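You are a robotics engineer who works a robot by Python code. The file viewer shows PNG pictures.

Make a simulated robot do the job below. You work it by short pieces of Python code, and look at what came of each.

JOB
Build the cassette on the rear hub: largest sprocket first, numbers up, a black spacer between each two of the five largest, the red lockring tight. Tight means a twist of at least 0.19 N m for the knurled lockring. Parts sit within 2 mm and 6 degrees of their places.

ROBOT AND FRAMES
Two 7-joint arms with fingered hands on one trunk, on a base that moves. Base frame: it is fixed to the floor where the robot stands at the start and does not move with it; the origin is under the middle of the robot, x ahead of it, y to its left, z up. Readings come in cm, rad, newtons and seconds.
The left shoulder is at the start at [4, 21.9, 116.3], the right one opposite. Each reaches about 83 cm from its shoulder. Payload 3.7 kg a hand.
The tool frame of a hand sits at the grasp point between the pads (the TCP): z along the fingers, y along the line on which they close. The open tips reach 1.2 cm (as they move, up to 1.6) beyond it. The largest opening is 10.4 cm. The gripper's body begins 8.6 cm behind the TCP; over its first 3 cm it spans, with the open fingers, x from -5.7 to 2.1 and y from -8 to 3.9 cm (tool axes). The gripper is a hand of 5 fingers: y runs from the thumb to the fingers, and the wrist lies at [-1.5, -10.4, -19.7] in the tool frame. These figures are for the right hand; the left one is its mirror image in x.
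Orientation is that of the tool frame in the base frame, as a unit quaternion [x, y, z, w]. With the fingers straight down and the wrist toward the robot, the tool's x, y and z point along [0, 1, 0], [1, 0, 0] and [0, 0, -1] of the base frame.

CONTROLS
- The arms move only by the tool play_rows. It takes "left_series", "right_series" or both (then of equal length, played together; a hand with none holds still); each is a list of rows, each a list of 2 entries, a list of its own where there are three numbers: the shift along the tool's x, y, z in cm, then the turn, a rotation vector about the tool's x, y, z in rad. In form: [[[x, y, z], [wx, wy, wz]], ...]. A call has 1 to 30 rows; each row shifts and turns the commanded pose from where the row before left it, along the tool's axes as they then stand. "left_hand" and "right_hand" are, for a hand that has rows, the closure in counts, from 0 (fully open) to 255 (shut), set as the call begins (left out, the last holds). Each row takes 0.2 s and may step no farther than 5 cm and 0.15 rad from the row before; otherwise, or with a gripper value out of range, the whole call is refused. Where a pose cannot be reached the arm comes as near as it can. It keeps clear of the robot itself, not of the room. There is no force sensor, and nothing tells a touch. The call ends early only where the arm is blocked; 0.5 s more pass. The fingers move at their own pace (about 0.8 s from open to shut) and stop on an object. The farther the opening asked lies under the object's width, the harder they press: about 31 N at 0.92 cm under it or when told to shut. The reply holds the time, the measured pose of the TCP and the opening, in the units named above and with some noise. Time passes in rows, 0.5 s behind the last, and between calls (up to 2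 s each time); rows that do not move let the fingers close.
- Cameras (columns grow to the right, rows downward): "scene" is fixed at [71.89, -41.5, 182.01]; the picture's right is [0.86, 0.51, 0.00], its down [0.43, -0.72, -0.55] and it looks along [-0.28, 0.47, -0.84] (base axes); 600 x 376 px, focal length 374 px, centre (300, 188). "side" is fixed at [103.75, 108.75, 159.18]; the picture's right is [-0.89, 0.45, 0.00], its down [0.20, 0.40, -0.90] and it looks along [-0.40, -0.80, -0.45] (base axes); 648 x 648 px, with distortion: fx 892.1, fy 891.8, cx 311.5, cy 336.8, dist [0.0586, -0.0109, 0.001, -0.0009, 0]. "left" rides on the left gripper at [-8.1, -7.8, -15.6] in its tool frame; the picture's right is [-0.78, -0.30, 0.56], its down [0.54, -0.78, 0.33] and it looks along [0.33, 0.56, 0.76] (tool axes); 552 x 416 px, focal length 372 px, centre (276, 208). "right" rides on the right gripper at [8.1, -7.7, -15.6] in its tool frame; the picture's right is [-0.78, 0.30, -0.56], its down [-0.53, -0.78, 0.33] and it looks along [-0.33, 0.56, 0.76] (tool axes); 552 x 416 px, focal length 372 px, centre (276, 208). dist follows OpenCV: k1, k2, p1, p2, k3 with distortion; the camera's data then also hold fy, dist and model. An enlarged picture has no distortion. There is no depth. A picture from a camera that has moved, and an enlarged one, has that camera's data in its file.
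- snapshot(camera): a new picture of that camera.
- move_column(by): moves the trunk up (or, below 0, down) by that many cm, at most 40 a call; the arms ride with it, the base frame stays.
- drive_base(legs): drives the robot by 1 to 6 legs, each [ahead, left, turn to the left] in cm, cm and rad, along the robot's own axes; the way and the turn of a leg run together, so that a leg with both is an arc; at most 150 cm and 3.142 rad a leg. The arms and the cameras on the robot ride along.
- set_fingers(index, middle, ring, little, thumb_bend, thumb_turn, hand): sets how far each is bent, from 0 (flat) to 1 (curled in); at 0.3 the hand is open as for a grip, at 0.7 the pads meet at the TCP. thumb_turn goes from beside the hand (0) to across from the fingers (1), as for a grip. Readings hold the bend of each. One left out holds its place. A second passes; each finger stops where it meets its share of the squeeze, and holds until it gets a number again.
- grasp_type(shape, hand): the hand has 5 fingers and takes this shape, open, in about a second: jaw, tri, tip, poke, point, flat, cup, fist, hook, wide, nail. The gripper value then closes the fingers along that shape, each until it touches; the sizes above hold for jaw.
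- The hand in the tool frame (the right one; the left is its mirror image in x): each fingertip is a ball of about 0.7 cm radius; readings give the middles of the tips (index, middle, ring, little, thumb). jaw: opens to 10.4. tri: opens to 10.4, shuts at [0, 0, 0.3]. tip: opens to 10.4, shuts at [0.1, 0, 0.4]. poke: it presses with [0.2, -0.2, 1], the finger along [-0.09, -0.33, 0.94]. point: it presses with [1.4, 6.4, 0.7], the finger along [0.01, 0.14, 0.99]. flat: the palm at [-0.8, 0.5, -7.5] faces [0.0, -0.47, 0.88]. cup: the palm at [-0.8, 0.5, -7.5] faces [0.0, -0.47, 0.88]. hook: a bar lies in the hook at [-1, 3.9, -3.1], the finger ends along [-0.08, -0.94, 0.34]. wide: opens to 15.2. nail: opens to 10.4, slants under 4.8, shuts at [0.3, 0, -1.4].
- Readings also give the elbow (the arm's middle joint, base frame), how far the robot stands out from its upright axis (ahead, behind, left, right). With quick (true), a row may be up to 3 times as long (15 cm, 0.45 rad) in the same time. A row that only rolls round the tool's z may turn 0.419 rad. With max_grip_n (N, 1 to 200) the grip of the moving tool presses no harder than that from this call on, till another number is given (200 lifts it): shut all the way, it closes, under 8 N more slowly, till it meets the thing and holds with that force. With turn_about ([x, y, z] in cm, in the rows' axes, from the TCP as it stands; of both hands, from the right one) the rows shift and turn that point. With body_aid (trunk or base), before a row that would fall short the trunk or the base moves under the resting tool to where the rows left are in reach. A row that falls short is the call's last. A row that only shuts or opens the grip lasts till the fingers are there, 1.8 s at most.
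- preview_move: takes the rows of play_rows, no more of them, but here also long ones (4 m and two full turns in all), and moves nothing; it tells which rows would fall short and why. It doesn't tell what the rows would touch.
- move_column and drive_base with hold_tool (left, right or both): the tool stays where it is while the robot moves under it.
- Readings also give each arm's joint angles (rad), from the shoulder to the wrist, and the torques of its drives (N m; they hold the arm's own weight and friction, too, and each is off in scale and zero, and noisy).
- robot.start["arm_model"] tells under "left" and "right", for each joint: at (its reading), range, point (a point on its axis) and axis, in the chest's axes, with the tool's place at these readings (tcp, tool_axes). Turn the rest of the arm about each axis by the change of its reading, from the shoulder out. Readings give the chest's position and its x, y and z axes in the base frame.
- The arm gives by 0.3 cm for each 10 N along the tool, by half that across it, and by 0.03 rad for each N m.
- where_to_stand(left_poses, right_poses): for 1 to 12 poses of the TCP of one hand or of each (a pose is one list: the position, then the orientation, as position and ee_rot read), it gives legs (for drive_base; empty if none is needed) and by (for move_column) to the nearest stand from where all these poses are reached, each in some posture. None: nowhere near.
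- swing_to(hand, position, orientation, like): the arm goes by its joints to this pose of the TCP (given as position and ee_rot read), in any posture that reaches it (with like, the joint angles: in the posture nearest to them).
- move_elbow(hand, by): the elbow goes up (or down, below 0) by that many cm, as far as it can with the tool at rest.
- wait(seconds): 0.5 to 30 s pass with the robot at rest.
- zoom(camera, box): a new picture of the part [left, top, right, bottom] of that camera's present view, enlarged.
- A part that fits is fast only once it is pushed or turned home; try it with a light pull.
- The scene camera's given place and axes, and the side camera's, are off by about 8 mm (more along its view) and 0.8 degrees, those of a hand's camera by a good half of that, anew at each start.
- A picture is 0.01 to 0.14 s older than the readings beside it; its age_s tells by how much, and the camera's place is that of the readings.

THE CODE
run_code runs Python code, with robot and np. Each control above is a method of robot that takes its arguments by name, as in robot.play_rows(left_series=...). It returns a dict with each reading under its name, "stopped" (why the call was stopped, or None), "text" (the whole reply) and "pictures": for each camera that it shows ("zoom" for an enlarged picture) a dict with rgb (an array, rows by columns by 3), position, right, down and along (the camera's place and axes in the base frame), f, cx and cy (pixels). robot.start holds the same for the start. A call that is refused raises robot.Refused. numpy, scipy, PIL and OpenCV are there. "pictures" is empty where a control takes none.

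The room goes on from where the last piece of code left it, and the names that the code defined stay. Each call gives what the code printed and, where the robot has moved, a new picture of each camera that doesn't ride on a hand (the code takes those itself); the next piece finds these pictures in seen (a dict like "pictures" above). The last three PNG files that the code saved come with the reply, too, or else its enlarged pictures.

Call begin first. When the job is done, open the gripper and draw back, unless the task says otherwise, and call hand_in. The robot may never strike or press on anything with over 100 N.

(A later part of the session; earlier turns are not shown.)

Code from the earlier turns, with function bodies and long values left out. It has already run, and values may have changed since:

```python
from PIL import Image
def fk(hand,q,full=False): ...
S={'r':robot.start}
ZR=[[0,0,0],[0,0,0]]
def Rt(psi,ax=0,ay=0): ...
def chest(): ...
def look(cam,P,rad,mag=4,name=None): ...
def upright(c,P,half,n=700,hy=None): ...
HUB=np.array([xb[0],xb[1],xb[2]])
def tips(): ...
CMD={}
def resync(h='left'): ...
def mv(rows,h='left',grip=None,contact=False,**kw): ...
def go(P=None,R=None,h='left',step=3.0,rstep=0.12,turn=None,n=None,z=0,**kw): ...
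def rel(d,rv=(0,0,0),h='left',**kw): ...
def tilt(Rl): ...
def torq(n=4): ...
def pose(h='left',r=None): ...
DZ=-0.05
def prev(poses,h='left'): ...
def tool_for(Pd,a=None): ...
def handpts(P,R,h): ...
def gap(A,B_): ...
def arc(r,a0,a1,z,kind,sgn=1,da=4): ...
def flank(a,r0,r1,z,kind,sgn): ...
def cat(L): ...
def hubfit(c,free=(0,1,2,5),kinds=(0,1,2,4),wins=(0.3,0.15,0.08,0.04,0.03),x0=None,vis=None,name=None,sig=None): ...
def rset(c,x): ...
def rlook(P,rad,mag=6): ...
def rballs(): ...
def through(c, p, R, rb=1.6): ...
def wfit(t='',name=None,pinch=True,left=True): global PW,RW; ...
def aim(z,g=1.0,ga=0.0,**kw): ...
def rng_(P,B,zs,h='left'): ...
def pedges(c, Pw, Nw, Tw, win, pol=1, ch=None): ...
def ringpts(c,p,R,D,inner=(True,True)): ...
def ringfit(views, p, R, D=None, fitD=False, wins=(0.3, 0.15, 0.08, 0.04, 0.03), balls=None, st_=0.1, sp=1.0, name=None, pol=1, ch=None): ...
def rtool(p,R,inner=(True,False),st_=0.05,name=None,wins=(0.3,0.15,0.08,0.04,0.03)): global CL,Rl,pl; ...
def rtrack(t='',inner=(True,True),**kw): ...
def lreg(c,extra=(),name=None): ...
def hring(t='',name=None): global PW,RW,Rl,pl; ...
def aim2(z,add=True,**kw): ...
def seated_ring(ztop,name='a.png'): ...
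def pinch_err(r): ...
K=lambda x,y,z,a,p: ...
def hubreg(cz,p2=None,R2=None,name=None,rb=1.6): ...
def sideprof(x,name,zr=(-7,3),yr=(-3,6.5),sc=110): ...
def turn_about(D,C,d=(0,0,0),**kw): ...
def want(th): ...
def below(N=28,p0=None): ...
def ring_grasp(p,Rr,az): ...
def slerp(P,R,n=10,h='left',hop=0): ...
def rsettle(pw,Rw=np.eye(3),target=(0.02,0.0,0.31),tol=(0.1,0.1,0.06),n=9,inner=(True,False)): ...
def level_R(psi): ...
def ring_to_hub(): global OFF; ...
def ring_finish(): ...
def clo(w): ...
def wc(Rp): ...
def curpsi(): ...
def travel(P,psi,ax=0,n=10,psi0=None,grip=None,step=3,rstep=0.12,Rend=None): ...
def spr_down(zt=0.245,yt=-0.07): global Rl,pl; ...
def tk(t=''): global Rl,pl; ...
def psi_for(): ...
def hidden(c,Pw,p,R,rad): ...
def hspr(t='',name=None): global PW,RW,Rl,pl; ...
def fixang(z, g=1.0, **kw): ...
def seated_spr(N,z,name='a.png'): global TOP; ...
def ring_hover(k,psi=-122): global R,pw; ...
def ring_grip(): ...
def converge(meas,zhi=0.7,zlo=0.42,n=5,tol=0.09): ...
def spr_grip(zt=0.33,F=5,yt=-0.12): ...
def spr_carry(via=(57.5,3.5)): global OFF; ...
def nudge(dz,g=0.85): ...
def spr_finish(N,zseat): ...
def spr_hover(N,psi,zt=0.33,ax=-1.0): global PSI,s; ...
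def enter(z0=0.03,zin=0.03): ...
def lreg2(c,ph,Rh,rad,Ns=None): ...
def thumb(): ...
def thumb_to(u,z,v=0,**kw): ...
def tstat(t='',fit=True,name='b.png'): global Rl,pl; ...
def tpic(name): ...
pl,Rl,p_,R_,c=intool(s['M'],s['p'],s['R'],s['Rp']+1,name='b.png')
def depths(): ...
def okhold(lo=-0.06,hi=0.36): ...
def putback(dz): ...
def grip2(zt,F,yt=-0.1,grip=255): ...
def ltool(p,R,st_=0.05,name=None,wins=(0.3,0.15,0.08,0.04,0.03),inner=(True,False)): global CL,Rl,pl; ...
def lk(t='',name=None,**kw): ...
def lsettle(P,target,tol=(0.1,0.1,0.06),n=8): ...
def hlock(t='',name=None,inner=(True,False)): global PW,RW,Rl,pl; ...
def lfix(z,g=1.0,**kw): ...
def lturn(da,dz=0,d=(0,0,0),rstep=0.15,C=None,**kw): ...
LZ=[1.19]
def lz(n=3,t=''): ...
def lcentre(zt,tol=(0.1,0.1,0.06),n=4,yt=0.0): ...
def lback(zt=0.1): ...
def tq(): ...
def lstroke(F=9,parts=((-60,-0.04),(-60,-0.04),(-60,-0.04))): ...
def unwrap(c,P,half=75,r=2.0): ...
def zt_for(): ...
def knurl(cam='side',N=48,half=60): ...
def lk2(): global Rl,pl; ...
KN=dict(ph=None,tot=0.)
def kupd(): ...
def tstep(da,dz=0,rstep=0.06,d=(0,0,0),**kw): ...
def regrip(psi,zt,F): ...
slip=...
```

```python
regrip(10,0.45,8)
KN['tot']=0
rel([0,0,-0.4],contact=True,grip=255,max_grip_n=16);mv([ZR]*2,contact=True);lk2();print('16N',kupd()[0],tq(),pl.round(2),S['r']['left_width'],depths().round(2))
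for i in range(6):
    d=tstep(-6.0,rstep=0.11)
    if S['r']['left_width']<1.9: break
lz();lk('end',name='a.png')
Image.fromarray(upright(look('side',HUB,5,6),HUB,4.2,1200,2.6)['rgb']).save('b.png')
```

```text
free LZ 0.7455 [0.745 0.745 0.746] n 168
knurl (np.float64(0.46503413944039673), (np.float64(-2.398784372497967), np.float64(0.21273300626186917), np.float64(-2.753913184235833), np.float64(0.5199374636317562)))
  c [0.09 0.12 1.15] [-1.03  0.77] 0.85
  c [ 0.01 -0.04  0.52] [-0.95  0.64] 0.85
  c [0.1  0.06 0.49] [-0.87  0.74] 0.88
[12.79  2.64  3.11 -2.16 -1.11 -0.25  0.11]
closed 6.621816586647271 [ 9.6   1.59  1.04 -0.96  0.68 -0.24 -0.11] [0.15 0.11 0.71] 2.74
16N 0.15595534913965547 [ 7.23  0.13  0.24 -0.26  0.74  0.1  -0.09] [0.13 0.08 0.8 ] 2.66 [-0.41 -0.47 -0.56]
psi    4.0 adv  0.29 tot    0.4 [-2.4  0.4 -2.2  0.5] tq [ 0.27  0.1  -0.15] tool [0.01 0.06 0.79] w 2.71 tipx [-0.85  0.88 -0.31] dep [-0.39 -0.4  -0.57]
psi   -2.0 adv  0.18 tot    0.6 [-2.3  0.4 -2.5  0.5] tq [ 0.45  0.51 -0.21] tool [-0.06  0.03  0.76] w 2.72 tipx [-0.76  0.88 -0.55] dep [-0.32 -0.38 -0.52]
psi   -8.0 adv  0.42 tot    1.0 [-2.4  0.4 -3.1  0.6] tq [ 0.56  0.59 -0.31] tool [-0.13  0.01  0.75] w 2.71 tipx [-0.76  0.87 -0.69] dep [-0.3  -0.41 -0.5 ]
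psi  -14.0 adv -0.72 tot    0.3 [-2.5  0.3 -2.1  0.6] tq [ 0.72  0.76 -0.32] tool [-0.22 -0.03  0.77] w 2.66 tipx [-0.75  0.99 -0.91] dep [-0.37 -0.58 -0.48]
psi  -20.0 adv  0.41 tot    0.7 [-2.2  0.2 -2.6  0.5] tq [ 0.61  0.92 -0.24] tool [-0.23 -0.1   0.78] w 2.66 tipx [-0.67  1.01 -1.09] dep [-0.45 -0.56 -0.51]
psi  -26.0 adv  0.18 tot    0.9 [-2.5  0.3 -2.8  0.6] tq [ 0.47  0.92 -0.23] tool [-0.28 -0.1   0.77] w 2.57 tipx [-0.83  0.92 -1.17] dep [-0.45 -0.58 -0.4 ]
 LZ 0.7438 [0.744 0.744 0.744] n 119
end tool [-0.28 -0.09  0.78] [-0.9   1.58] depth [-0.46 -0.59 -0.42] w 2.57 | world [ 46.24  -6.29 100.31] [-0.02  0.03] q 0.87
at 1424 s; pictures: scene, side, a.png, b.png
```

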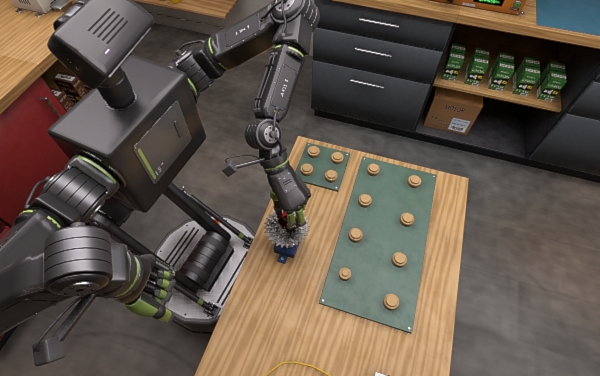

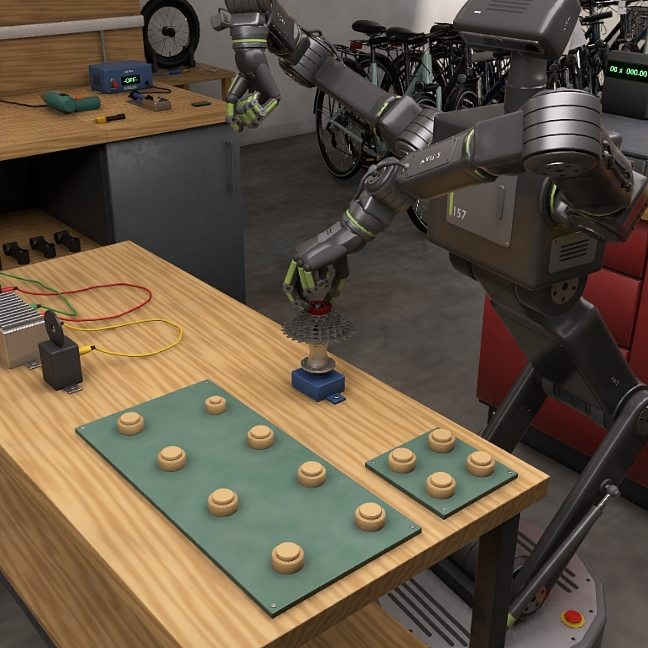

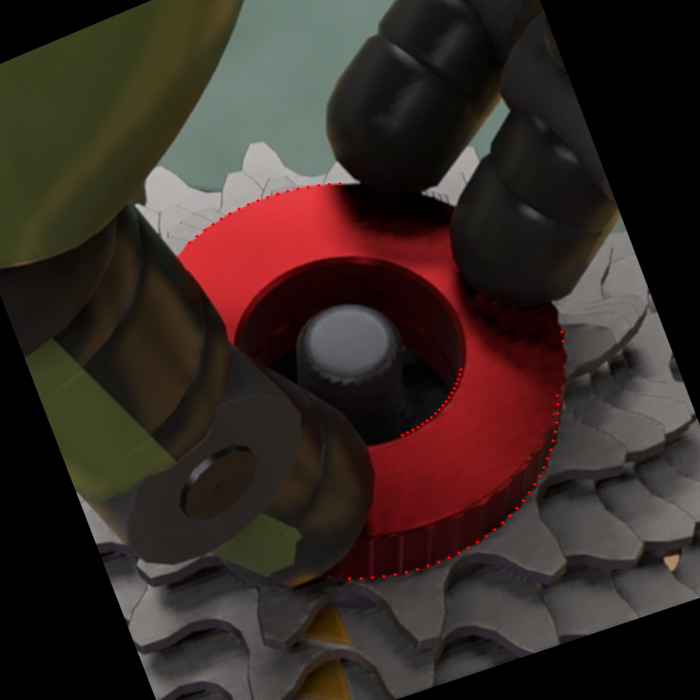

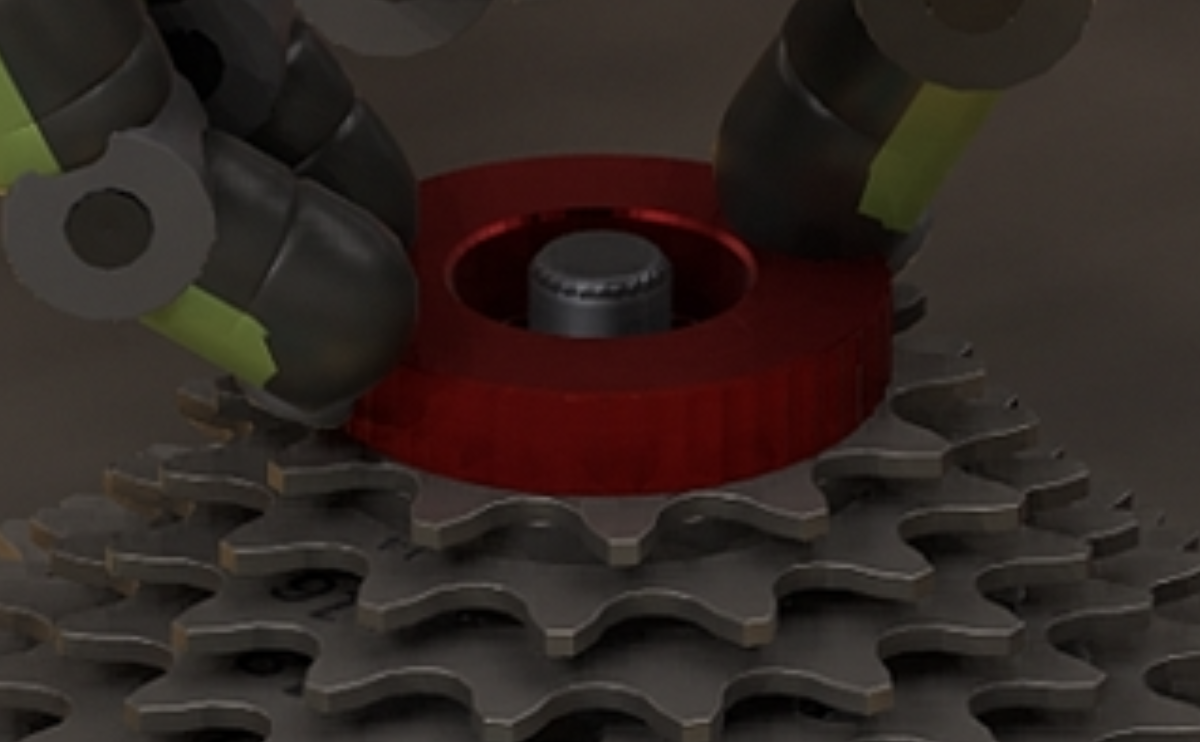

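```python
def yawm():
    return np.degrees(np.arctan2(*pose()[1][[1,0],1]))
print('loaded yaw',yawm(),curpsi(),tq())
rel([0,0,1.0],contact=True,grip=clo(5.2));mv([ZR]*2,contact=True);print('open yaw',yawm(),tq(),tips()[[0,1,4],0])
lz();lk2();print(pl,kupd())
lturn(10-curpsi(),0,rstep=0.145);lcentre(0.85,tol=(0.1,0.1,0.1))
BL=[]
def rec(): return dict(psi=curpsi(),t=tq(),q=np.array(S['r']['left_joint angles']),yaw=yawm(),p=pose()[0],R=pose()[1])
BL.append(rec())
for i in range(7):
    lturn(-6,0,rstep=0.11);BL.append(rec())
for b in BL: print('%.0f'%b['psi'],'%.2f'%(b['yaw']-b['psi']),b['t'],b['q'])
```

```text
loaded yaw -23.90912463501958 -26.000000000000043 [ 6.71 -2.65  1.93  1.18  0.47  0.92 -0.23]
open yaw -25.157476668418635 [13.52  0.88  3.93 -2.06 -0.83  0.12  0.11] [-0.91  0.89 -0.02]
 LZ 0.7457 [0.746 0.745 0.746] n 170
[0.01715764 0.03927106 1.09390085] (np.float64(-0.007956216753278067), (np.float64(-2.1520130851494765), np.float64(0.2840154872579377), np.float64(-2.887755894595936), np.float64(0.5155556490291334)))
  c [ 0.09 -0.02  1.19] [-0.88  0.73] 0.87
  c [-0.06 -0.06  0.91] [-0.95  0.52] 0.87
10 0.88 [13.14  1.95  3.2  -2.54 -1.08 -0.19  0.12] [ 2.229  0.206 -2.049  2.079  1.34  -1.197  2.002]
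4 1.11 [12.73  1.64  3.61 -2.56 -0.93 -0.16  0.08] [ 2.224  0.241 -2.051  2.103  1.297 -1.152  1.925]
-2 0.87 [13.83  1.21  3.68 -2.06 -0.86 -0.21  0.14] [ 2.215  0.283 -2.054  2.117  1.262 -1.094  1.826]
-8 1.03 [12.87  1.27  3.49 -2.51 -1.01 -0.03  0.06] [ 2.204  0.325 -2.056  2.133  1.23  -1.033  1.73 ]
-14 0.93 [13.61  0.48  4.09 -2.57 -0.89 -0.09  0.06] [ 2.206  0.361 -2.072  2.142  1.213 -0.953  1.625]
-20 1.04 [12.88  0.39  3.84 -2.45 -0.94  0.05  0.15] [ 2.197  0.394 -2.073  2.138  1.222 -0.89   1.501]
-26 0.84 [13.95  0.13  3.98 -2.44 -0.74  0.12  0.16] [ 2.187  0.431 -2.077  2.129  1.239 -0.819  1.361]
-32 1.09 [13.73  0.68  4.02 -2.43 -0.59  0.29  0.07] [ 2.194  0.456 -2.1    2.122  1.269 -0.733  1.232]
at 1432 s; pictures: scene, side, 5821_zoom.png, 5824_zoom.png, 5825_zoom.png
```

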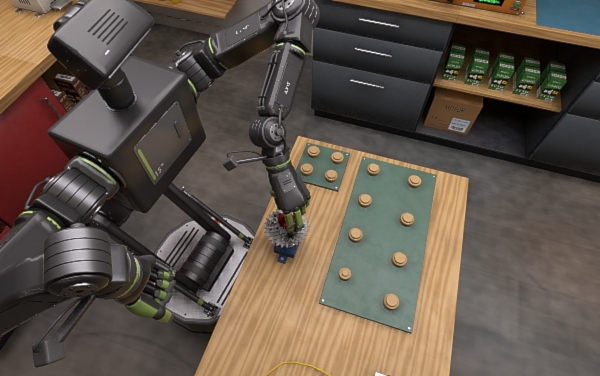

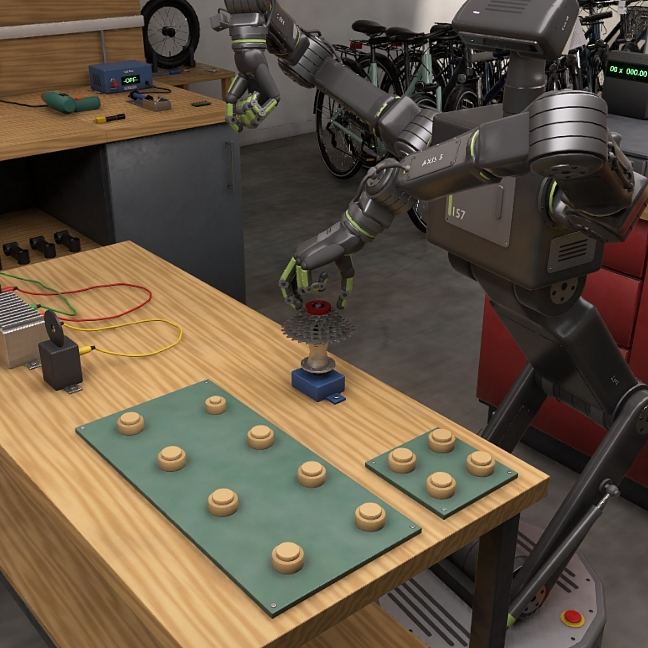

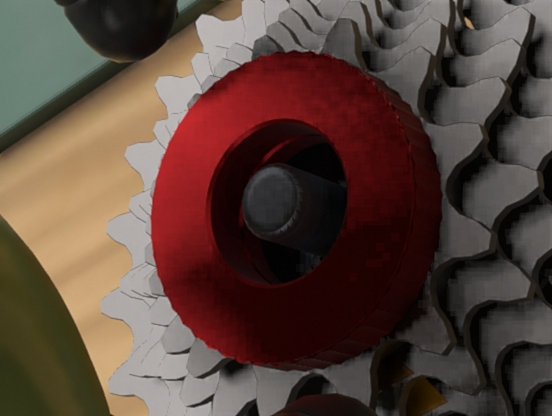

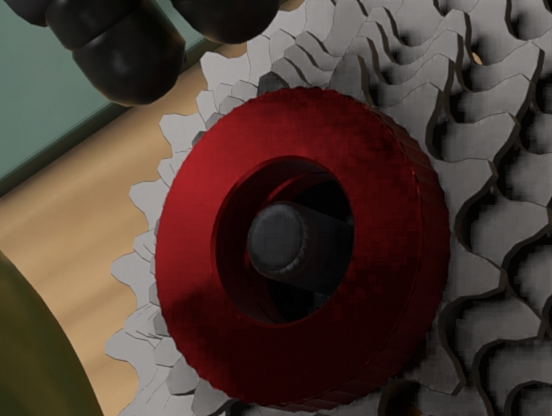

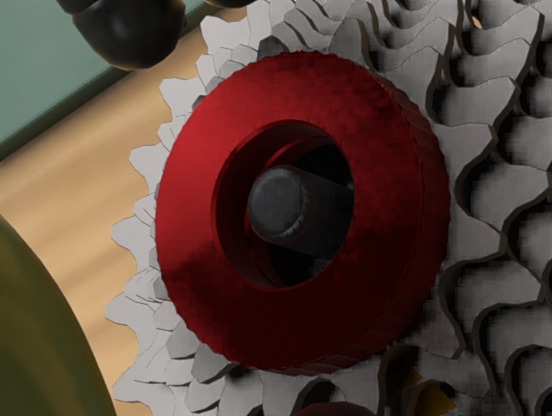

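```python
def jacq(q,C=None):
    cp,cR=chest();p,R,pts,axs=fk('left',q,True)
    return np.r_[cR@np.cross(axs,p-pts).T/100,cR@axs.T]
SIG=np.array([0.6,0.45,0.3,0.25,0.12,0.08,0.04])
def wrench(q,dt,off=np.zeros(3)):
    J=jacq(q);A=J.T/SIG[:,None];x=np.linalg.lstsq(A,dt/SIG,rcond=None)[0];C=np.linalg.inv(A.T@A)
    F,M=x[:3],x[3:]+np.cross(-off/100,x[:3])
    return F.round(1),M.round(2),np.sqrt(np.diag(C)).round(2)
def basel(psi):
    ps=np.array([b['psi'] for b in BL]);T=np.array([b['t'] for b in BL]);Q=np.array([b['q'] for b in BL])
    return np.array([np.polyval(np.polyfit(ps,T[:,i],1),psi) for i in range(7)]),np.array([np.polyval(np.polyfit(ps,Q[:,i],2),psi) for i in range(7)])
t0,q0=basel(-26);print(wrench(q0,np.array([6.71,-2.65,1.93,1.18,0.47,0.92,-0.23])-t0))
t0,q0=basel(10);print(wrench(q0,np.array([7.23,0.13,0.24,-0.26,0.74,0.1,-0.09])-t0),wrench(q0,np.array([9.6,1.59,1.04,-0.96,0.68,-0.24,-0.11])-t0))
print(jacq(q0).round(3))
for b in BL: t0,q0=basel(b['psi']);print(wrench(b['q'],b['t']-t0)[:2])
```

```text
(array([ -1.4,  -4.8, -12. ]), array([ 0.29,  0.59, -0.51]), array([1.07, 1.56, 1.2 , 0.31, 0.31, 0.15]))
(array([  1. ,  -1.2, -11.9]), array([0.42, 0.95, 0.28]), array([0.97, 1.54, 1.15, 0.31, 0.25, 0.18])) (array([ 0.3,  1.8, -5. ]), array([0.07, 1.42, 0.1 ]), array([0.97, 1.54, 1.15, 0.31, 0.25, 0.18]))
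[[ 0.153  0.151 -0.066 -0.357 -0.169 -0.051  0.018]
 [ 0.014  0.22  -0.354  0.032  0.041 -0.214 -0.032]
 [ 0.378  0.133  0.243 -0.179 -0.092 -0.032  0.01 ]
 [ 0.095 -0.609 -0.752  0.425 -0.075 -0.784 -0.602]
 [-0.995 -0.06  -0.273  0.495  0.853  0.269 -0.107]
 [-0.002  0.791 -0.6   -0.758  0.516 -0.559  0.791]]
(array([ 0.5,  0.7, -0.2]), array([-0.19,  0.05, -0.1 ]))
(array([ 0.5, -0.4,  0.3]), array([0.08, 0.24, 0.02]))
(array([-1.9,  0.4,  0.8]), array([-0.  , -0.22,  0.08]))
(array([ 0.6,  0.6, -0.9]), array([-0.17, -0.05, -0.15]))
(array([ 0.2, -1.6,  0.7]), array([0.44, 0.06, 0.18]))
(array([ 0.2, -1.1, -1.6]), array([ 0.05, -0.32,  0.15]))
(array([-0.2, -0.7, -0.1]), array([ 0.11, -0.06,  0.13]))
(array([0.1, 2. , 0.9]), array([-0.32,  0.29, -0.3 ]))
at 1432 s; pictures: none, as the robot has not moved
```

```python
lturn(10-curpsi(),0,rstep=0.145);lcentre(0.45,tol=(0.08,0.08,0.06))
mv([ZR]*4,grip=255,contact=True,max_grip_n=8);lk2();print('8N',pl.round(2),S['r']['left_width'])
rel([0,0,-0.45],contact=True,grip=255,max_grip_n=16);lk2();print('16N',pl.round(2),S['r']['left_width'])
rel([0,0,-0.45],contact=True,grip=255,max_grip_n=26);mv([ZR]*2,contact=True);lk2();kupd();KN['tot']=0
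def wlog():
    r=rec();t0,_=basel(r['psi']);F,M,sg=wrench(r['q'],r['t']-t0);WL.append((r,F,M));print('      F',F,'M',M,'dj7 %.2f'%(r['t'][6]-t0[6]),'lag %.2f'%(r['yaw']-r['psi']-0.97))
WL=[];print('26N',pl.round(2),S['r']['left_width'],depths().round(2));wlog()
if S['r']['left_width']>2.0:
  for i in range(5):
    tstep(-6.0,rstep=0.11);wlog()
    if S['r']['left_width']<1.9: break
lz();lk('end',name='a.png')
Image.fromarray(upright(look('side',HUB,5,6),HUB,4.2,1200,2.6)['rgb']).save('b.png')
rel([0,0,1.5],contact=True,grip=clo(5.2),step=0.8);mv([ZR]*2,contact=True);wlog();lz();lk2();print(kupd())
```

```text
c [-0.06  0.1   0.86] [-0.86  0.94] 0.87
  c [-0.07 -0.05  0.59] [-0.82  1.04] 0.87
  c [0.02 0.01 0.44] [-0.8   1.05] 0.88
8N [0.13 0.09 0.62] 3.07
16N [0.14 0.16 0.7 ] 3.09
26N [0.16 0.04 0.75] 2.46 [-0.4  -0.42 -0.54]
      F [  1.2  -3.6 -20.8] M [1.09 1.42 0.72] dj7 -0.32 lag 0.24
psi    4.0 adv  0.57 tot    0.6 [-2.3  0.3 -2.9  0.5] tq [ 2.02  0.55 -0.14] tool [ 0.05 -0.04  0.76] w 2.19 tipx [-0.73  0.87 -0.19] dep [-0.37 -0.43 -0.49]
      F [ -0.3  -6.6 -21.5] M [1.3  1.07 0.77] dj7 -0.24 lag 0.31
psi   -2.0 adv -0.18 tot    0.4 [-2.2  0.3 -2.8  0.5] tq [ 1.76  0.91 -0.32] tool [-0.03 -0.1   0.73] w 2.05 tipx [-0.72  1.04 -0.21] dep [-0.4  -0.45 -0.44]
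      F [  0.6  -5.1 -20. ] M [0.77 1.32 0.07] dj7 -0.42 lag 0.88
psi   -8.0 adv -0.25 tot    0.1 [-2.3  0.4 -2.4  0.5] tq [ 1.88  1.53 -0.12] tool [-0.14 -0.05  0.76] w 1.93 tipx [-0.84  1.05 -0.41] dep [-0.42 -0.42 -0.46]
      F [  1.5 -11.3 -21.4] M [1.3  1.57 0.33] dj7 -0.22 lag 0.88
psi  -14.0 adv  0.28 tot    0.4 [-2.5  0.3 -2.6  0.6] tq [ 1.77  1.88 -0.27] tool [-0.32 -0.11  0.78] w 1.79 tipx [-0.84  0.94 -0.71] dep [-0.44 -0.51 -0.5 ]
      F [ -0.2 -11.3 -23.2] M [ 0.94  1.16 -0.18] dj7 -0.38 lag 1.44
 LZ 0.7408 [0.741 0.741 0.741] n 95
end tool [-0.33 -0.13  0.75] [-0.35  1.42] depth [-0.4  -0.48 -0.48] w 1.79 | world [ 46.15  -6.21 100.43] [-0.33  0.47] q 0.9
      F [-1.4  3.1  0.3] M [-0.6  -0.36 -0.26] dj7 -0.02 lag 0.12
 LZ 0.7451 [0.745 0.745 0.745] n 163
(np.float64(0.11013700620076916), (np.float64(-2.187291451909009), np.float64(0.2718872926024975), np.float64(-2.872540840094855), np.float64(0.5158894235241381)))
at 1444 s; pictures: scene, side, a.png, b.png
```

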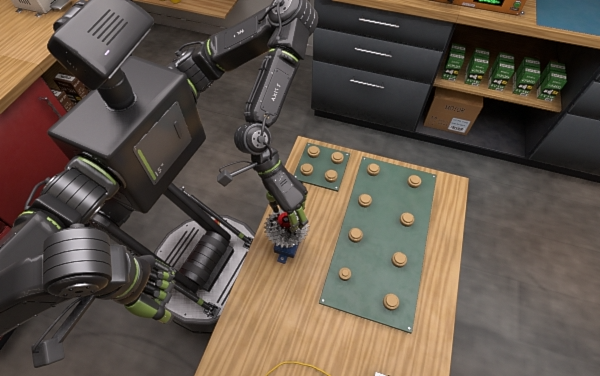

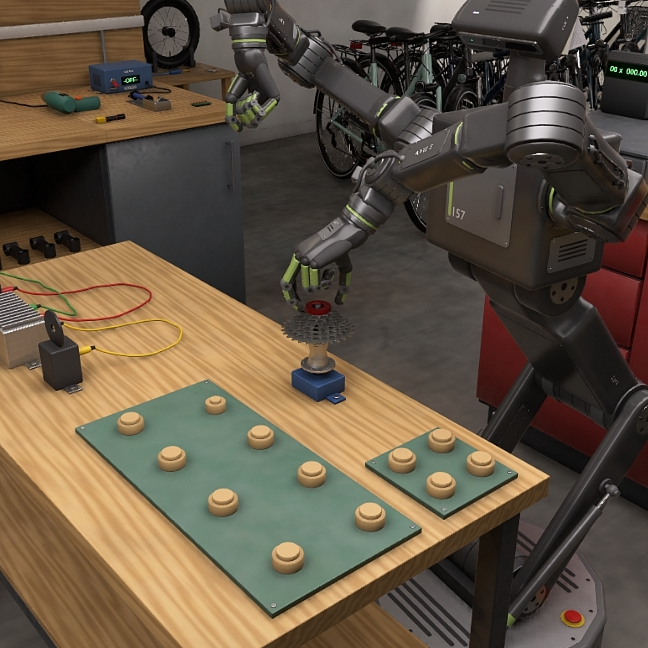

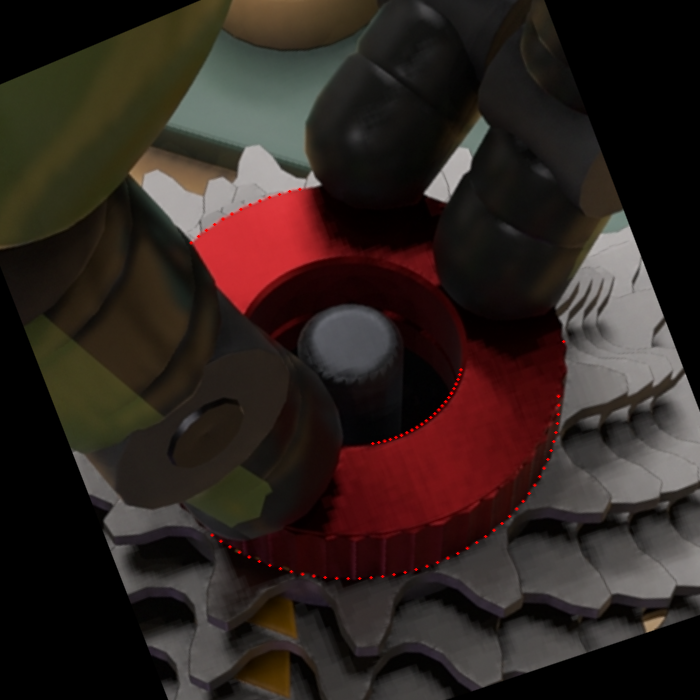

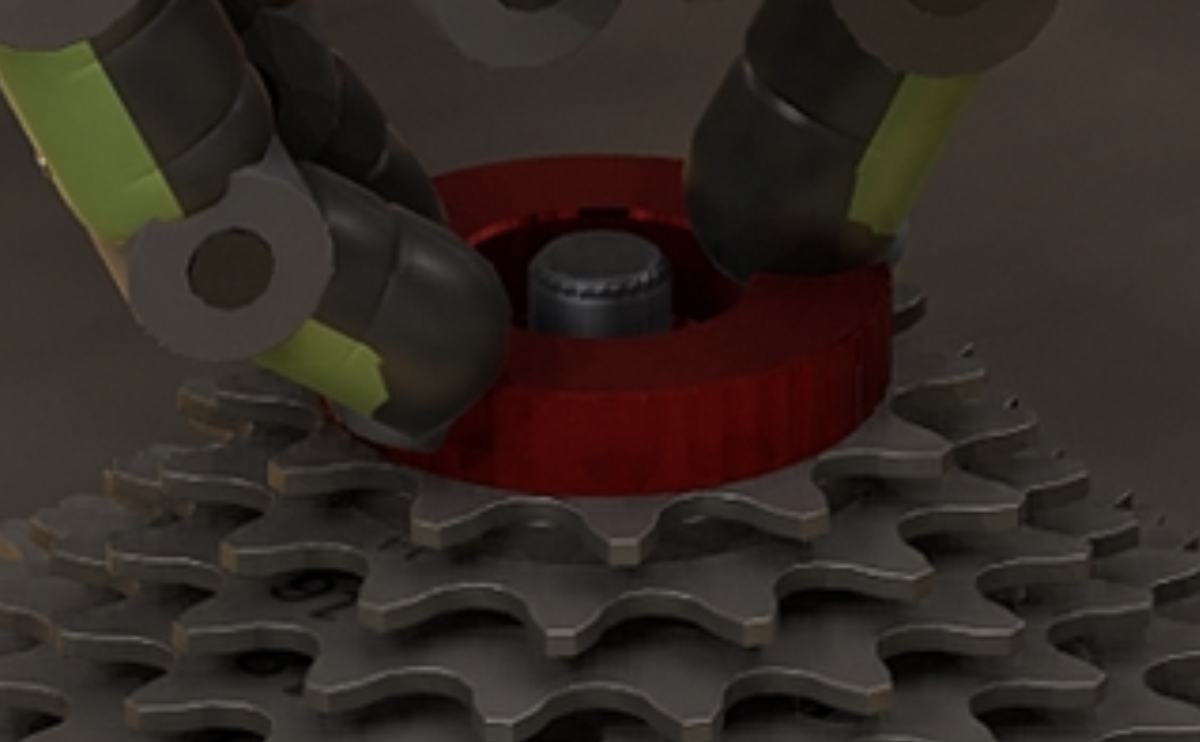

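```python
lturn(4-curpsi(),0,rstep=0.145);lcentre(0.45,tol=(0.08,0.08,0.06))
mv([ZR]*4,grip=255,contact=True,max_grip_n=8);lk2();print('8N',pl.round(2),S['r']['left_width'])
rel([0,0,-0.45],contact=True,grip=255,max_grip_n=14);rel([0,0,-0.5],contact=True,grip=255,max_grip_n=20);mv([ZR]*2,contact=True);lk2();kupd();KN['tot']=0
def wavg(n=4):
    t=torq(n);r=rec();t0,_=basel(r['psi']);d=t-t0;F,M,sg=wrench(r['q'],d);print('      F',F,'M',M,'dj',d.round(2),'c %.2f'%(d[6]-0.15*d[5]),'lag %.2f'%(r['yaw']-r['psi']-0.97))
print('20N',pl.round(2),S['r']['left_width'],depths().round(2));wavg(6);x0=pl[0]
for da in(-12,-10,-8):
    if S['r']['left_width']<1.9: break
    tstep(da,rstep=0.14,d=CMD['left'][1]@np.array([-0.22,0,0]));wavg(3)
lk('end',name='a.png')
rel([0,0,1.6],contact=True,grip=clo(5.2),step=0.8);mv([ZR]*2,contact=True);wavg(3);lz();lk2();print(kupd())
```

```text
c [ 0.16 -0.02  1.03] [-0.67  0.84] 0.86
  c [-0.03  0.01  0.56] [-0.71  0.76] 0.89
  c [0.02 0.12 0.51] [-0.69  0.84] 0.91
  c [0.07 0.01 0.44] [-0.67  0.77] 0.91
8N [ 0.1  -0.08  0.66] 2.89
20N [ 0.45 -0.11  0.52] 3.05 [-0.26 -0.12 -0.26]
      F [ -0.3   1.  -15.1] M [0.85 2.09 0.51] dj [-8.93 -1.68 -5.66  3.7   3.53 -0.21 -0.4 ] c -0.37 lag -0.33
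psi   -8.0 adv  0.36 tot    0.4 [-2.5  0.2 -2.6  0.5] tq [ 0.94 -0.4  -0.25] tool [ 0.47 -0.19  0.48] w 3.07 tipx [-0.84  0.85 -0.3 ] dep [-0.22 -0.17 -0.18]
      F [  2.3  -1.4 -14.7] M [0.8  1.02 0.19] dj [-7.57 -1.86 -4.63  2.34  1.8  -0.33 -0.33] c -0.28 lag 0.08
psi  -18.0 adv -0.68 tot   -0.3 [-2.4  0.2 -1.8  0.5] tq [ 0.43 -1.15 -0.25] tool [ 0.81 -0.17  0.47] w 3.01 tipx [-0.87  0.85 -0.38] dep [-0.23 -0.17 -0.32]
      F [  2.7   2.9 -14.5] M [ 0.32  0.67 -0.06] dj [-7.33 -0.55 -5.58  1.82  1.34 -1.14 -0.36] c -0.19 lag -0.20
psi  -26.0 adv  1.48 tot    1.2 [-2.5  0.3  2.7  0.2] tq [ 0.56 -0.66 -0.08] tool [ 0.91 -0.52  0.22] w 2.82 tipx [-0.89  0.88 -0.15] dep [0.23 0.08 0.18]
      F [  0.9   9.4 -11.8] M [ 0.18  0.67 -0.35] dj [-6.41  0.9  -6.69  1.92  1.21 -2.23 -0.65] c -0.32 lag -0.51
end tool [ 1.44 -0.71  0.48] [-1.01  2.09] depth [-0.25 -0.3  -0.54] w 0.77 | world [ 46.28  -6.15 100.4 ] [-0.02  0.57] q 0.95
      F [-0.3  1.1 -0.2] M [-0.22 -0.12 -0.08] dj [-0.12  0.28 -0.09  0.07 -0.04 -0.   -0.01] c -0.01 lag -0.03
 LZ 0.7459 [0.746 0.746 0.746] n 169
(np.float64(-0.5385978059128211), (np.float64(-2.515975908323138), np.float64(0.28938122624430784), np.float64(-2.9216060009125187), np.float64(0.5216010586501413)))
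at 1464 s; pictures: scene, side, a.png
```

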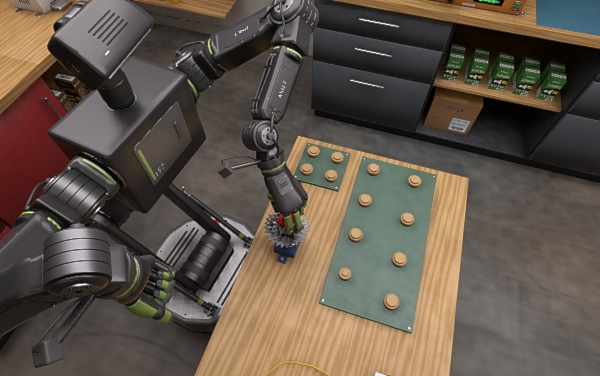

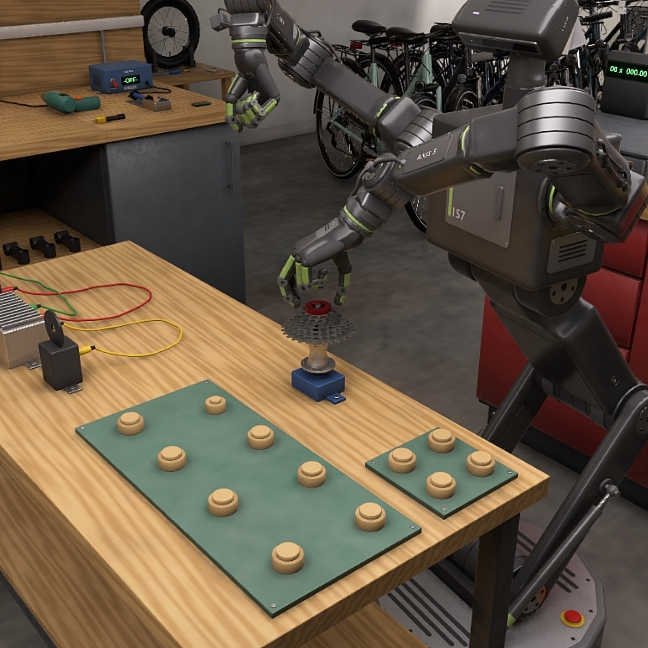

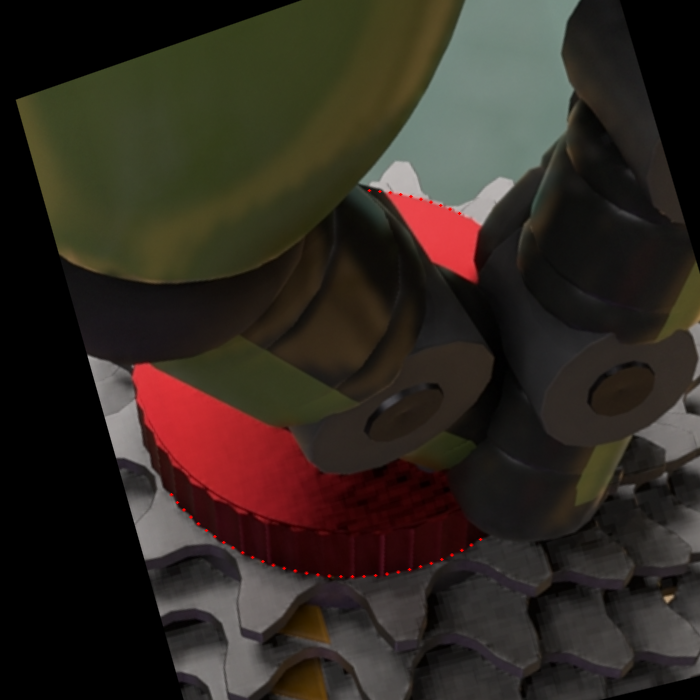

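```python
rel([0,0,1.0],contact=True,grip=clo(7.2),max_grip_n=200);mv([ZR]*2,contact=True);resync('left')
go(None,Rt(-20,0),contact=True);lk2();tp=tips();print(tp,pl,tilt(Rl))
def lcentre2(T,tol=0.08,n=5):
    for i in range(n+1):
        q=lk2();e=pl-np.array(T);print('  c',pl.round(2),tilt(Rl),q)
        if (np.abs(e)<tol).all() or i==n: break
        d=CMD['left'][1]@e*(0.75 if np.linalg.norm(e)<0.6 else 0.97)
        if np.linalg.norm(d)<0.14: rel([0,0,0.25],contact=True);rel(d-[0,0,0.25],contact=True)
        else: rel(d,contact=True)
fm=tp[:2].mean(0);lcentre2([fm[0]-0.2,fm[1]-1.45,1.7])
print(tips()[:2]-pl)
Image.fromarray(upright(look('side',HUB,5,6),HUB+[0,0,1],4.2,1200,2.8)['rgb']).save('b.png');lk('hover',name='a.png')
```

```text
[[-0.86  4.3   0.41]
 [ 0.8   4.37  0.35]
 [ 2.48 -0.71 -5.52]
 [ 3.76 -0.85 -6.17]
 [-0.01 -4.41  0.3 ]] [ 0.7049015  -0.17475916  1.9682676 ] [-0.05  0.06]
  c [ 0.7  -0.18  1.97] [-0.05  0.06] 0.9
  c [-0.43  2.87  1.78] [-0.07  0.25] 0.93
  c [-0.29  2.83  1.68] [-0.14  0.04] 0.91
[[-0.56924383  1.46814115 -1.26754452]
 [ 1.09075617  1.53814115 -1.32754452]]
hover tool [-0.3   2.82  1.66] [0.03 0.16] depth [-1.2  -1.26 -1.3 ] w 7.2 | world [ 46.13  -6.22 100.22] [0.19 0.15] q 0.92
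at 1467 s; pictures: scene, side, b.png, a.png
```

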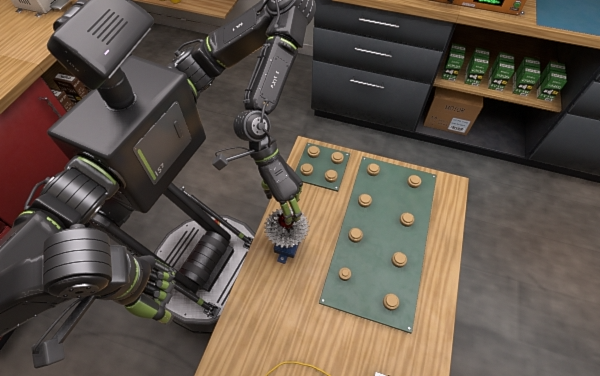

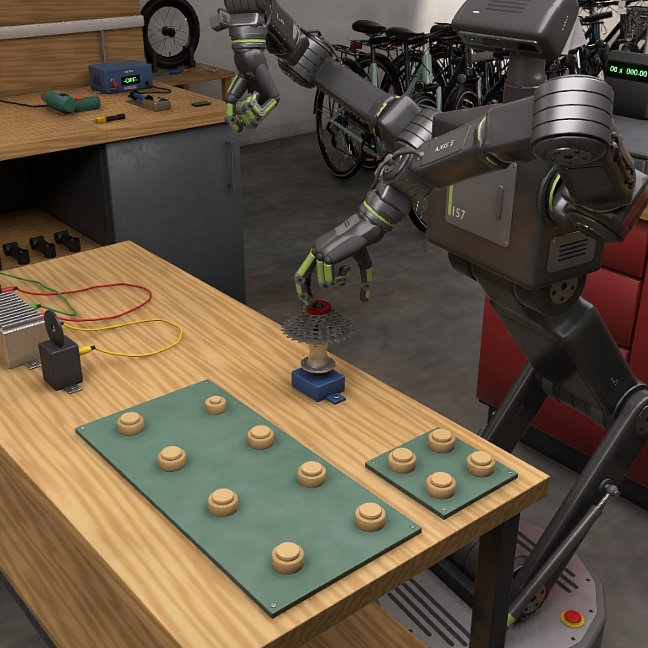

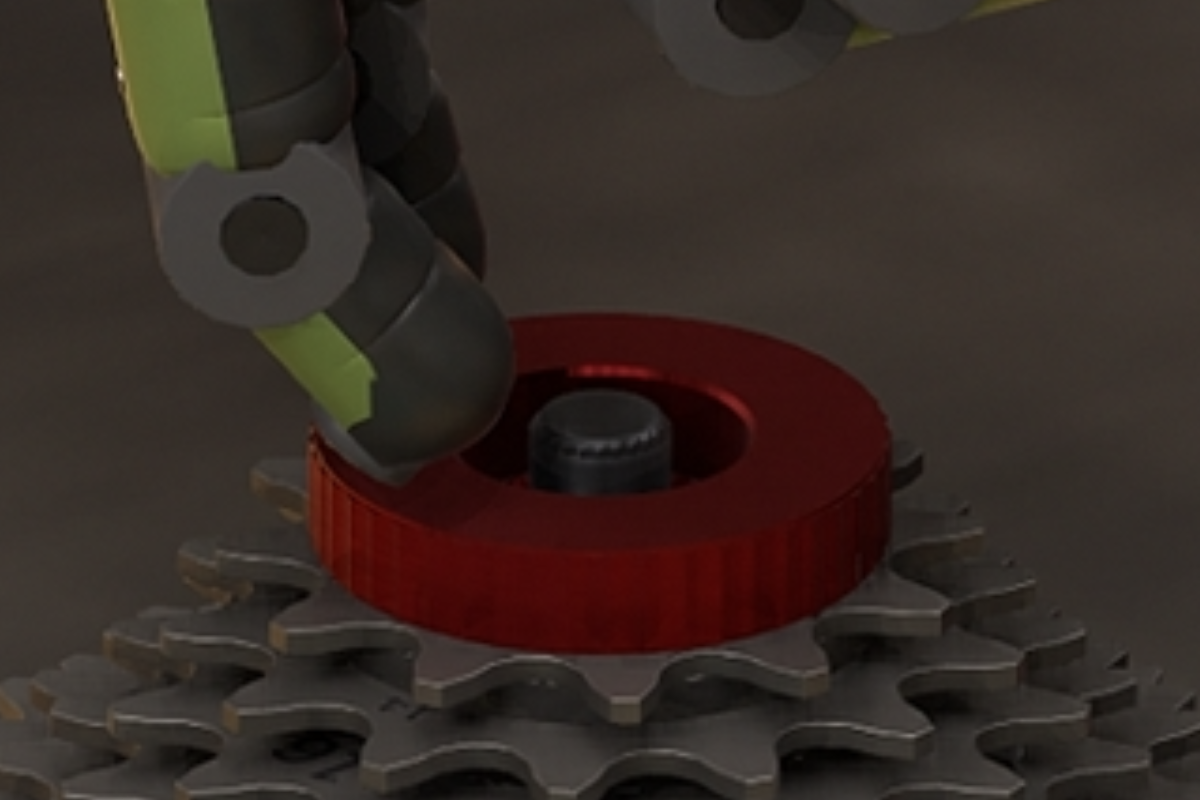

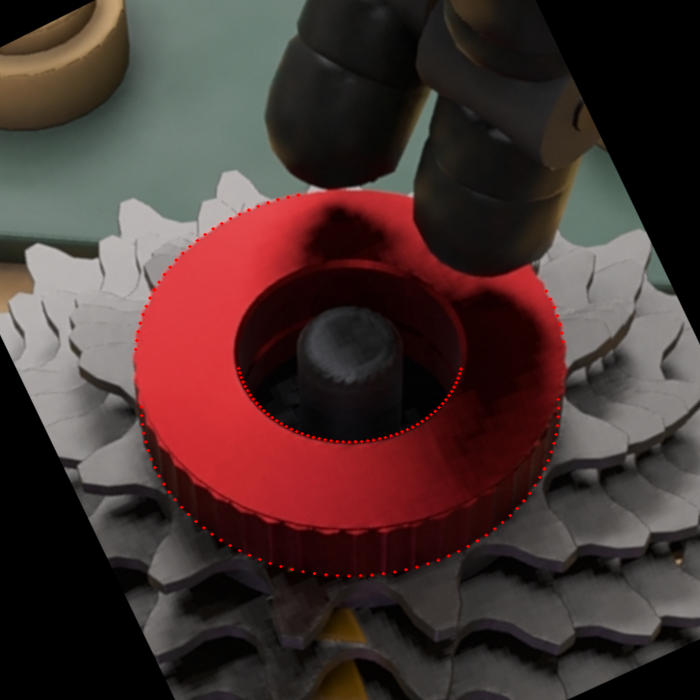

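```python
T0=torq(6)
def dl(t='',n=2):
    tt=torq(n);r=rec();F,M,sg=wrench(r['q'],tt-T0);lk2();tp=tips()[:2]-pl;Ft=r['R'].T@F
    print(t,'F(tool)',Ft.round(1),'M',M,'ring in tool',pl.round(2),'tips rel',tp.round(2).tolist());return Ft,tp
rel([0,0,-0.9],step=0.3,contact=True);Ft,tp=dl('p1')
for i in range(3):
    if Ft[2]>23 or np.hypot(tp[:,0],tp[:,1]).max()>2.25 or tp[:,1].min()<0.9: break
    rel([0,0,-0.45],step=0.3,contact=True);Ft,tp=dl('p')
if np.hypot(tp[:,0],tp[:,1]).max()<2.25 and tp[:,1].min()>0.9:
  for i in range(4):
    rel(CMD['left'][1]@np.array([-0.3,0,0]),contact=True);Ft,tp=dl('drag%d'%i)
    if Ft[0]<-21 or tp[0,0]<-1.3: break
print(kupd());lk('end',name='a.png')
Image.fromarray(upright(look('side',HUB,5,6),HUB+[0,0,1],4.2,1200,2.8)['rgb']).save('b.png')
rel([0,0,3.0],step=1.5,contact=True);dl('off')
```

```text
p1 F(tool) [-1.9  0.1  5.1] M [0.46 0.61 0.14] ring in tool [-0.17  2.68  1.21] tips rel [[-0.69, 1.62, -0.8], [1.08, 1.61, -0.89]]
p F(tool) [-2.4  1.1  9.5] M [0.75 1.64 0.06] ring in tool [-0.18  2.58  1.23] tips rel [[-0.68, 1.72, -0.82], [1.09, 1.58, -0.82]]
p F(tool) [-2.1 -0.4  6.9] M [0.88 1.32 0.14] ring in tool [-0.13  2.41  0.79] tips rel [[-0.81, 1.84, -0.46], [1.07, 2.07, -0.38]]
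(np.float64(-0.18464966129490534), (np.float64(-1.9442894243886222), np.float64(0.23188280152339452), np.float64(-2.791453557112241), np.float64(0.4878893102528185)))
end tool [-0.15  2.39  0.76] [-0.03  1.97] depth [-0.41 -0.33 -0.21] w 7.39 | world [ 46.26  -6.19 100.18] [0.38 0.11] q 0.91
off F(tool) [ 1.6  0.2 -0.1] M [-0.3   0.24 -0.23] ring in tool [-0.22  2.72  2.89] tips rel [[-0.63, 1.62, -2.38], [1.02, 1.59, -2.44]]
at 1476 s; pictures: scene, side, a.png, b.png
```

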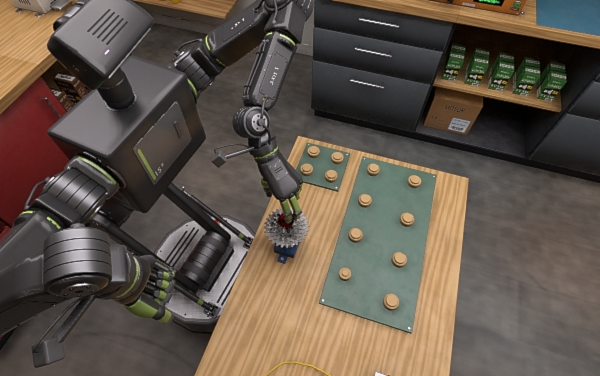

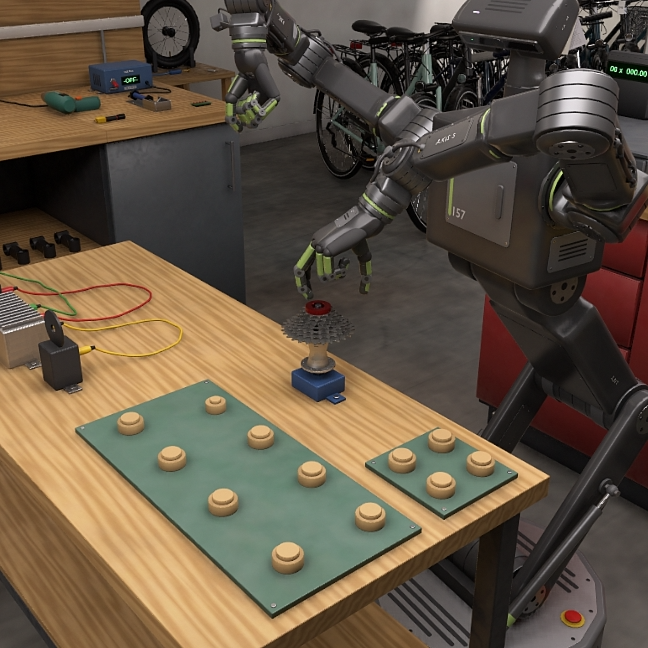

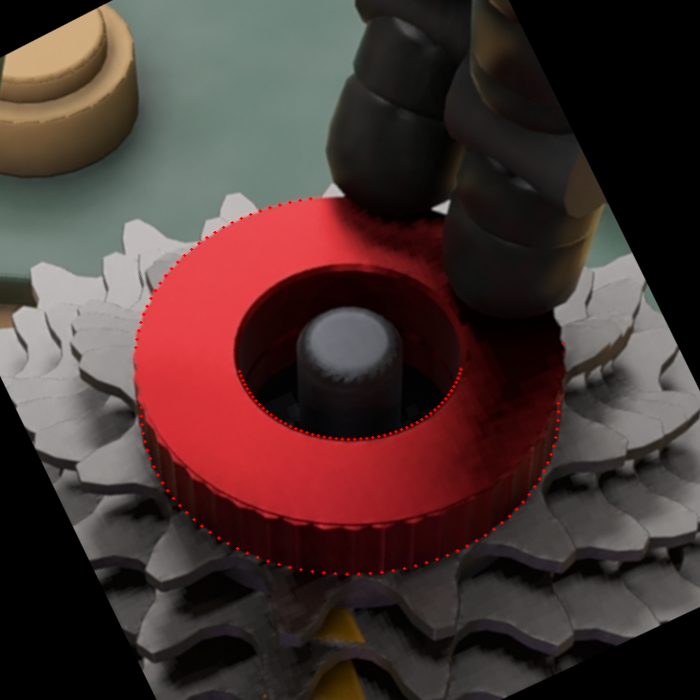

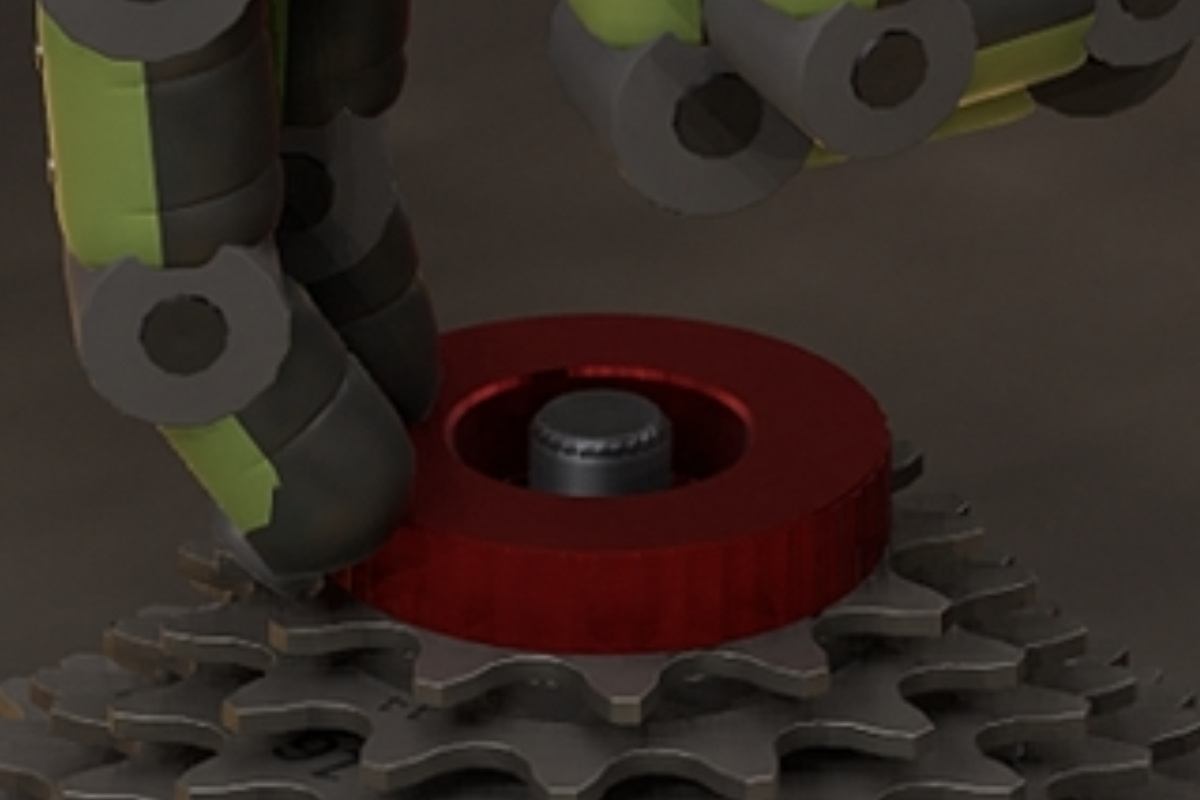

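```python
mv([ZR]*3,grip=clo(2.7),contact=True,max_grip_n=200);resync('left');go(None,Rt(5,-1),contact=True);tp=tips();print(tp[[0,1,4]],S['r']['left_width'])
def circ3(tp):
    P=tp[[0,1,4],:2];A=2*(P[1:]-P[0]);b=(P[1:]**2).sum(1)-(P[0]**2).sum();c=np.linalg.solve(A,b);return c,np.linalg.norm(P[0]-c)
c3,r3=circ3(tp);print(c3,r3)
lcentre2([c3[0],c3[1],1.45],tol=0.07)
def geo():
    lk2();tp=tips()[[0,1,4]]-[0,0,DZ]-pl;r=np.hypot(tp[:,0],tp[:,1]);h=-depths();return r,h,0.7-np.hypot(np.maximum(r-2.02,0),np.maximum(h,0))
def dl2(t='',n=3):
    tt=torq(n);r=rec();d=tt-T0-(basel(r['psi'])[0]-basel(PS0)[0]);F,M,sg=wrench(r['q'],d);g=geo();Ft=r['R'].T@F
    print(t,'psi %.0f'%r['psi'],'F',Ft.round(1),'M',M,'dj567',d[4:].round(2),'c %.2f'%(d[6]-0.15*d[5]),'| ring',pl.round(2),'r',g[0].round(2),'h',g[1].round(2),'pen',g[2].round(2),'thx',tips()[4,0],'w',S['r']['left_width']);return Ft,g
T0=torq(6);PS0=curpsi()
rel([0,0,-0.9],step=0.3,contact=True);Ft,g=dl2('p',1)
for i in range(4):
    if Ft[2]>26 or g[1].min()<0.24: break
    rel([0,0,-0.4],step=0.3,contact=True);Ft,g=dl2('p',1)
lk('pressed',name='a.png')
Image.fromarray(upright(look('side',HUB,5,6),HUB+[0,0,1],4.2,1200,2.8)['rgb']).save('b.png')
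```

```text
[[-0.89  2.05  0.4 ]
 [ 0.81  2.18  0.41]
 [ 0.01 -2.22  0.27]] 2.68
[0.1192218  0.03286876] 2.2555148120779513
  c [-1.34  2.34  2.89] [0.34 1.23] 0.88
  c [ 0.31 -0.06  1.61] [0.27 0.95] 0.93
  c [0.11 0.14 1.5 ] [0.01 1.15] 0.91
  c [0.07 0.11 1.54] [-0.05  1.1 ] 0.89
  c [0.11 0.11 1.39] [0.01 1.01] 0.92
  c [0.02 0.04 1.44] [-0.04  1.11] 0.91
p psi 5 F [-3.  -0.5  7.8] M [0.77 0.95 0.62] dj567 [ 1.65  0.17 -0.01] c -0.04 | ring [ 0.05 -0.09  1.09] r [2.34 2.27 2.15] h [0.69 0.74 0.73] pen [-0.06 -0.08 -0.04] thx -0.02 w 2.85
p psi 5 F [-5.5 -0.5 11.5] M [1.08 1.07 0.71] dj567 [ 1.98  0.53 -0.08] c -0.16 | ring [ 0.08 -0.04  0.8 ] r [2.44 2.63 2.25] h [0.41 0.26 0.45] pen [0.12 0.04 0.2 ] thx 0.07 w 2.89
p psi 5 F [-5.4 -0.1 10.6] M [0.53 0.88 0.43] dj567 [1.58 1.   0.06] c -0.10 | ring [-0.05 -0.02  0.53] r [2.37 2.28 2.37] h [0.14 0.24 0.13] pen [0.32 0.34 0.33] thx 0.24 w 3.09
pressed tool [-0.28 -0.13  0.27] [-0.11  1.69] depth [0.12 0.02 0.14] w 3.09 | world [ 46.27  -6.12 100.42] [-0.25 -0.06] q 0.94
at 1491 s; pictures: scene, side, a.png, b.png
```

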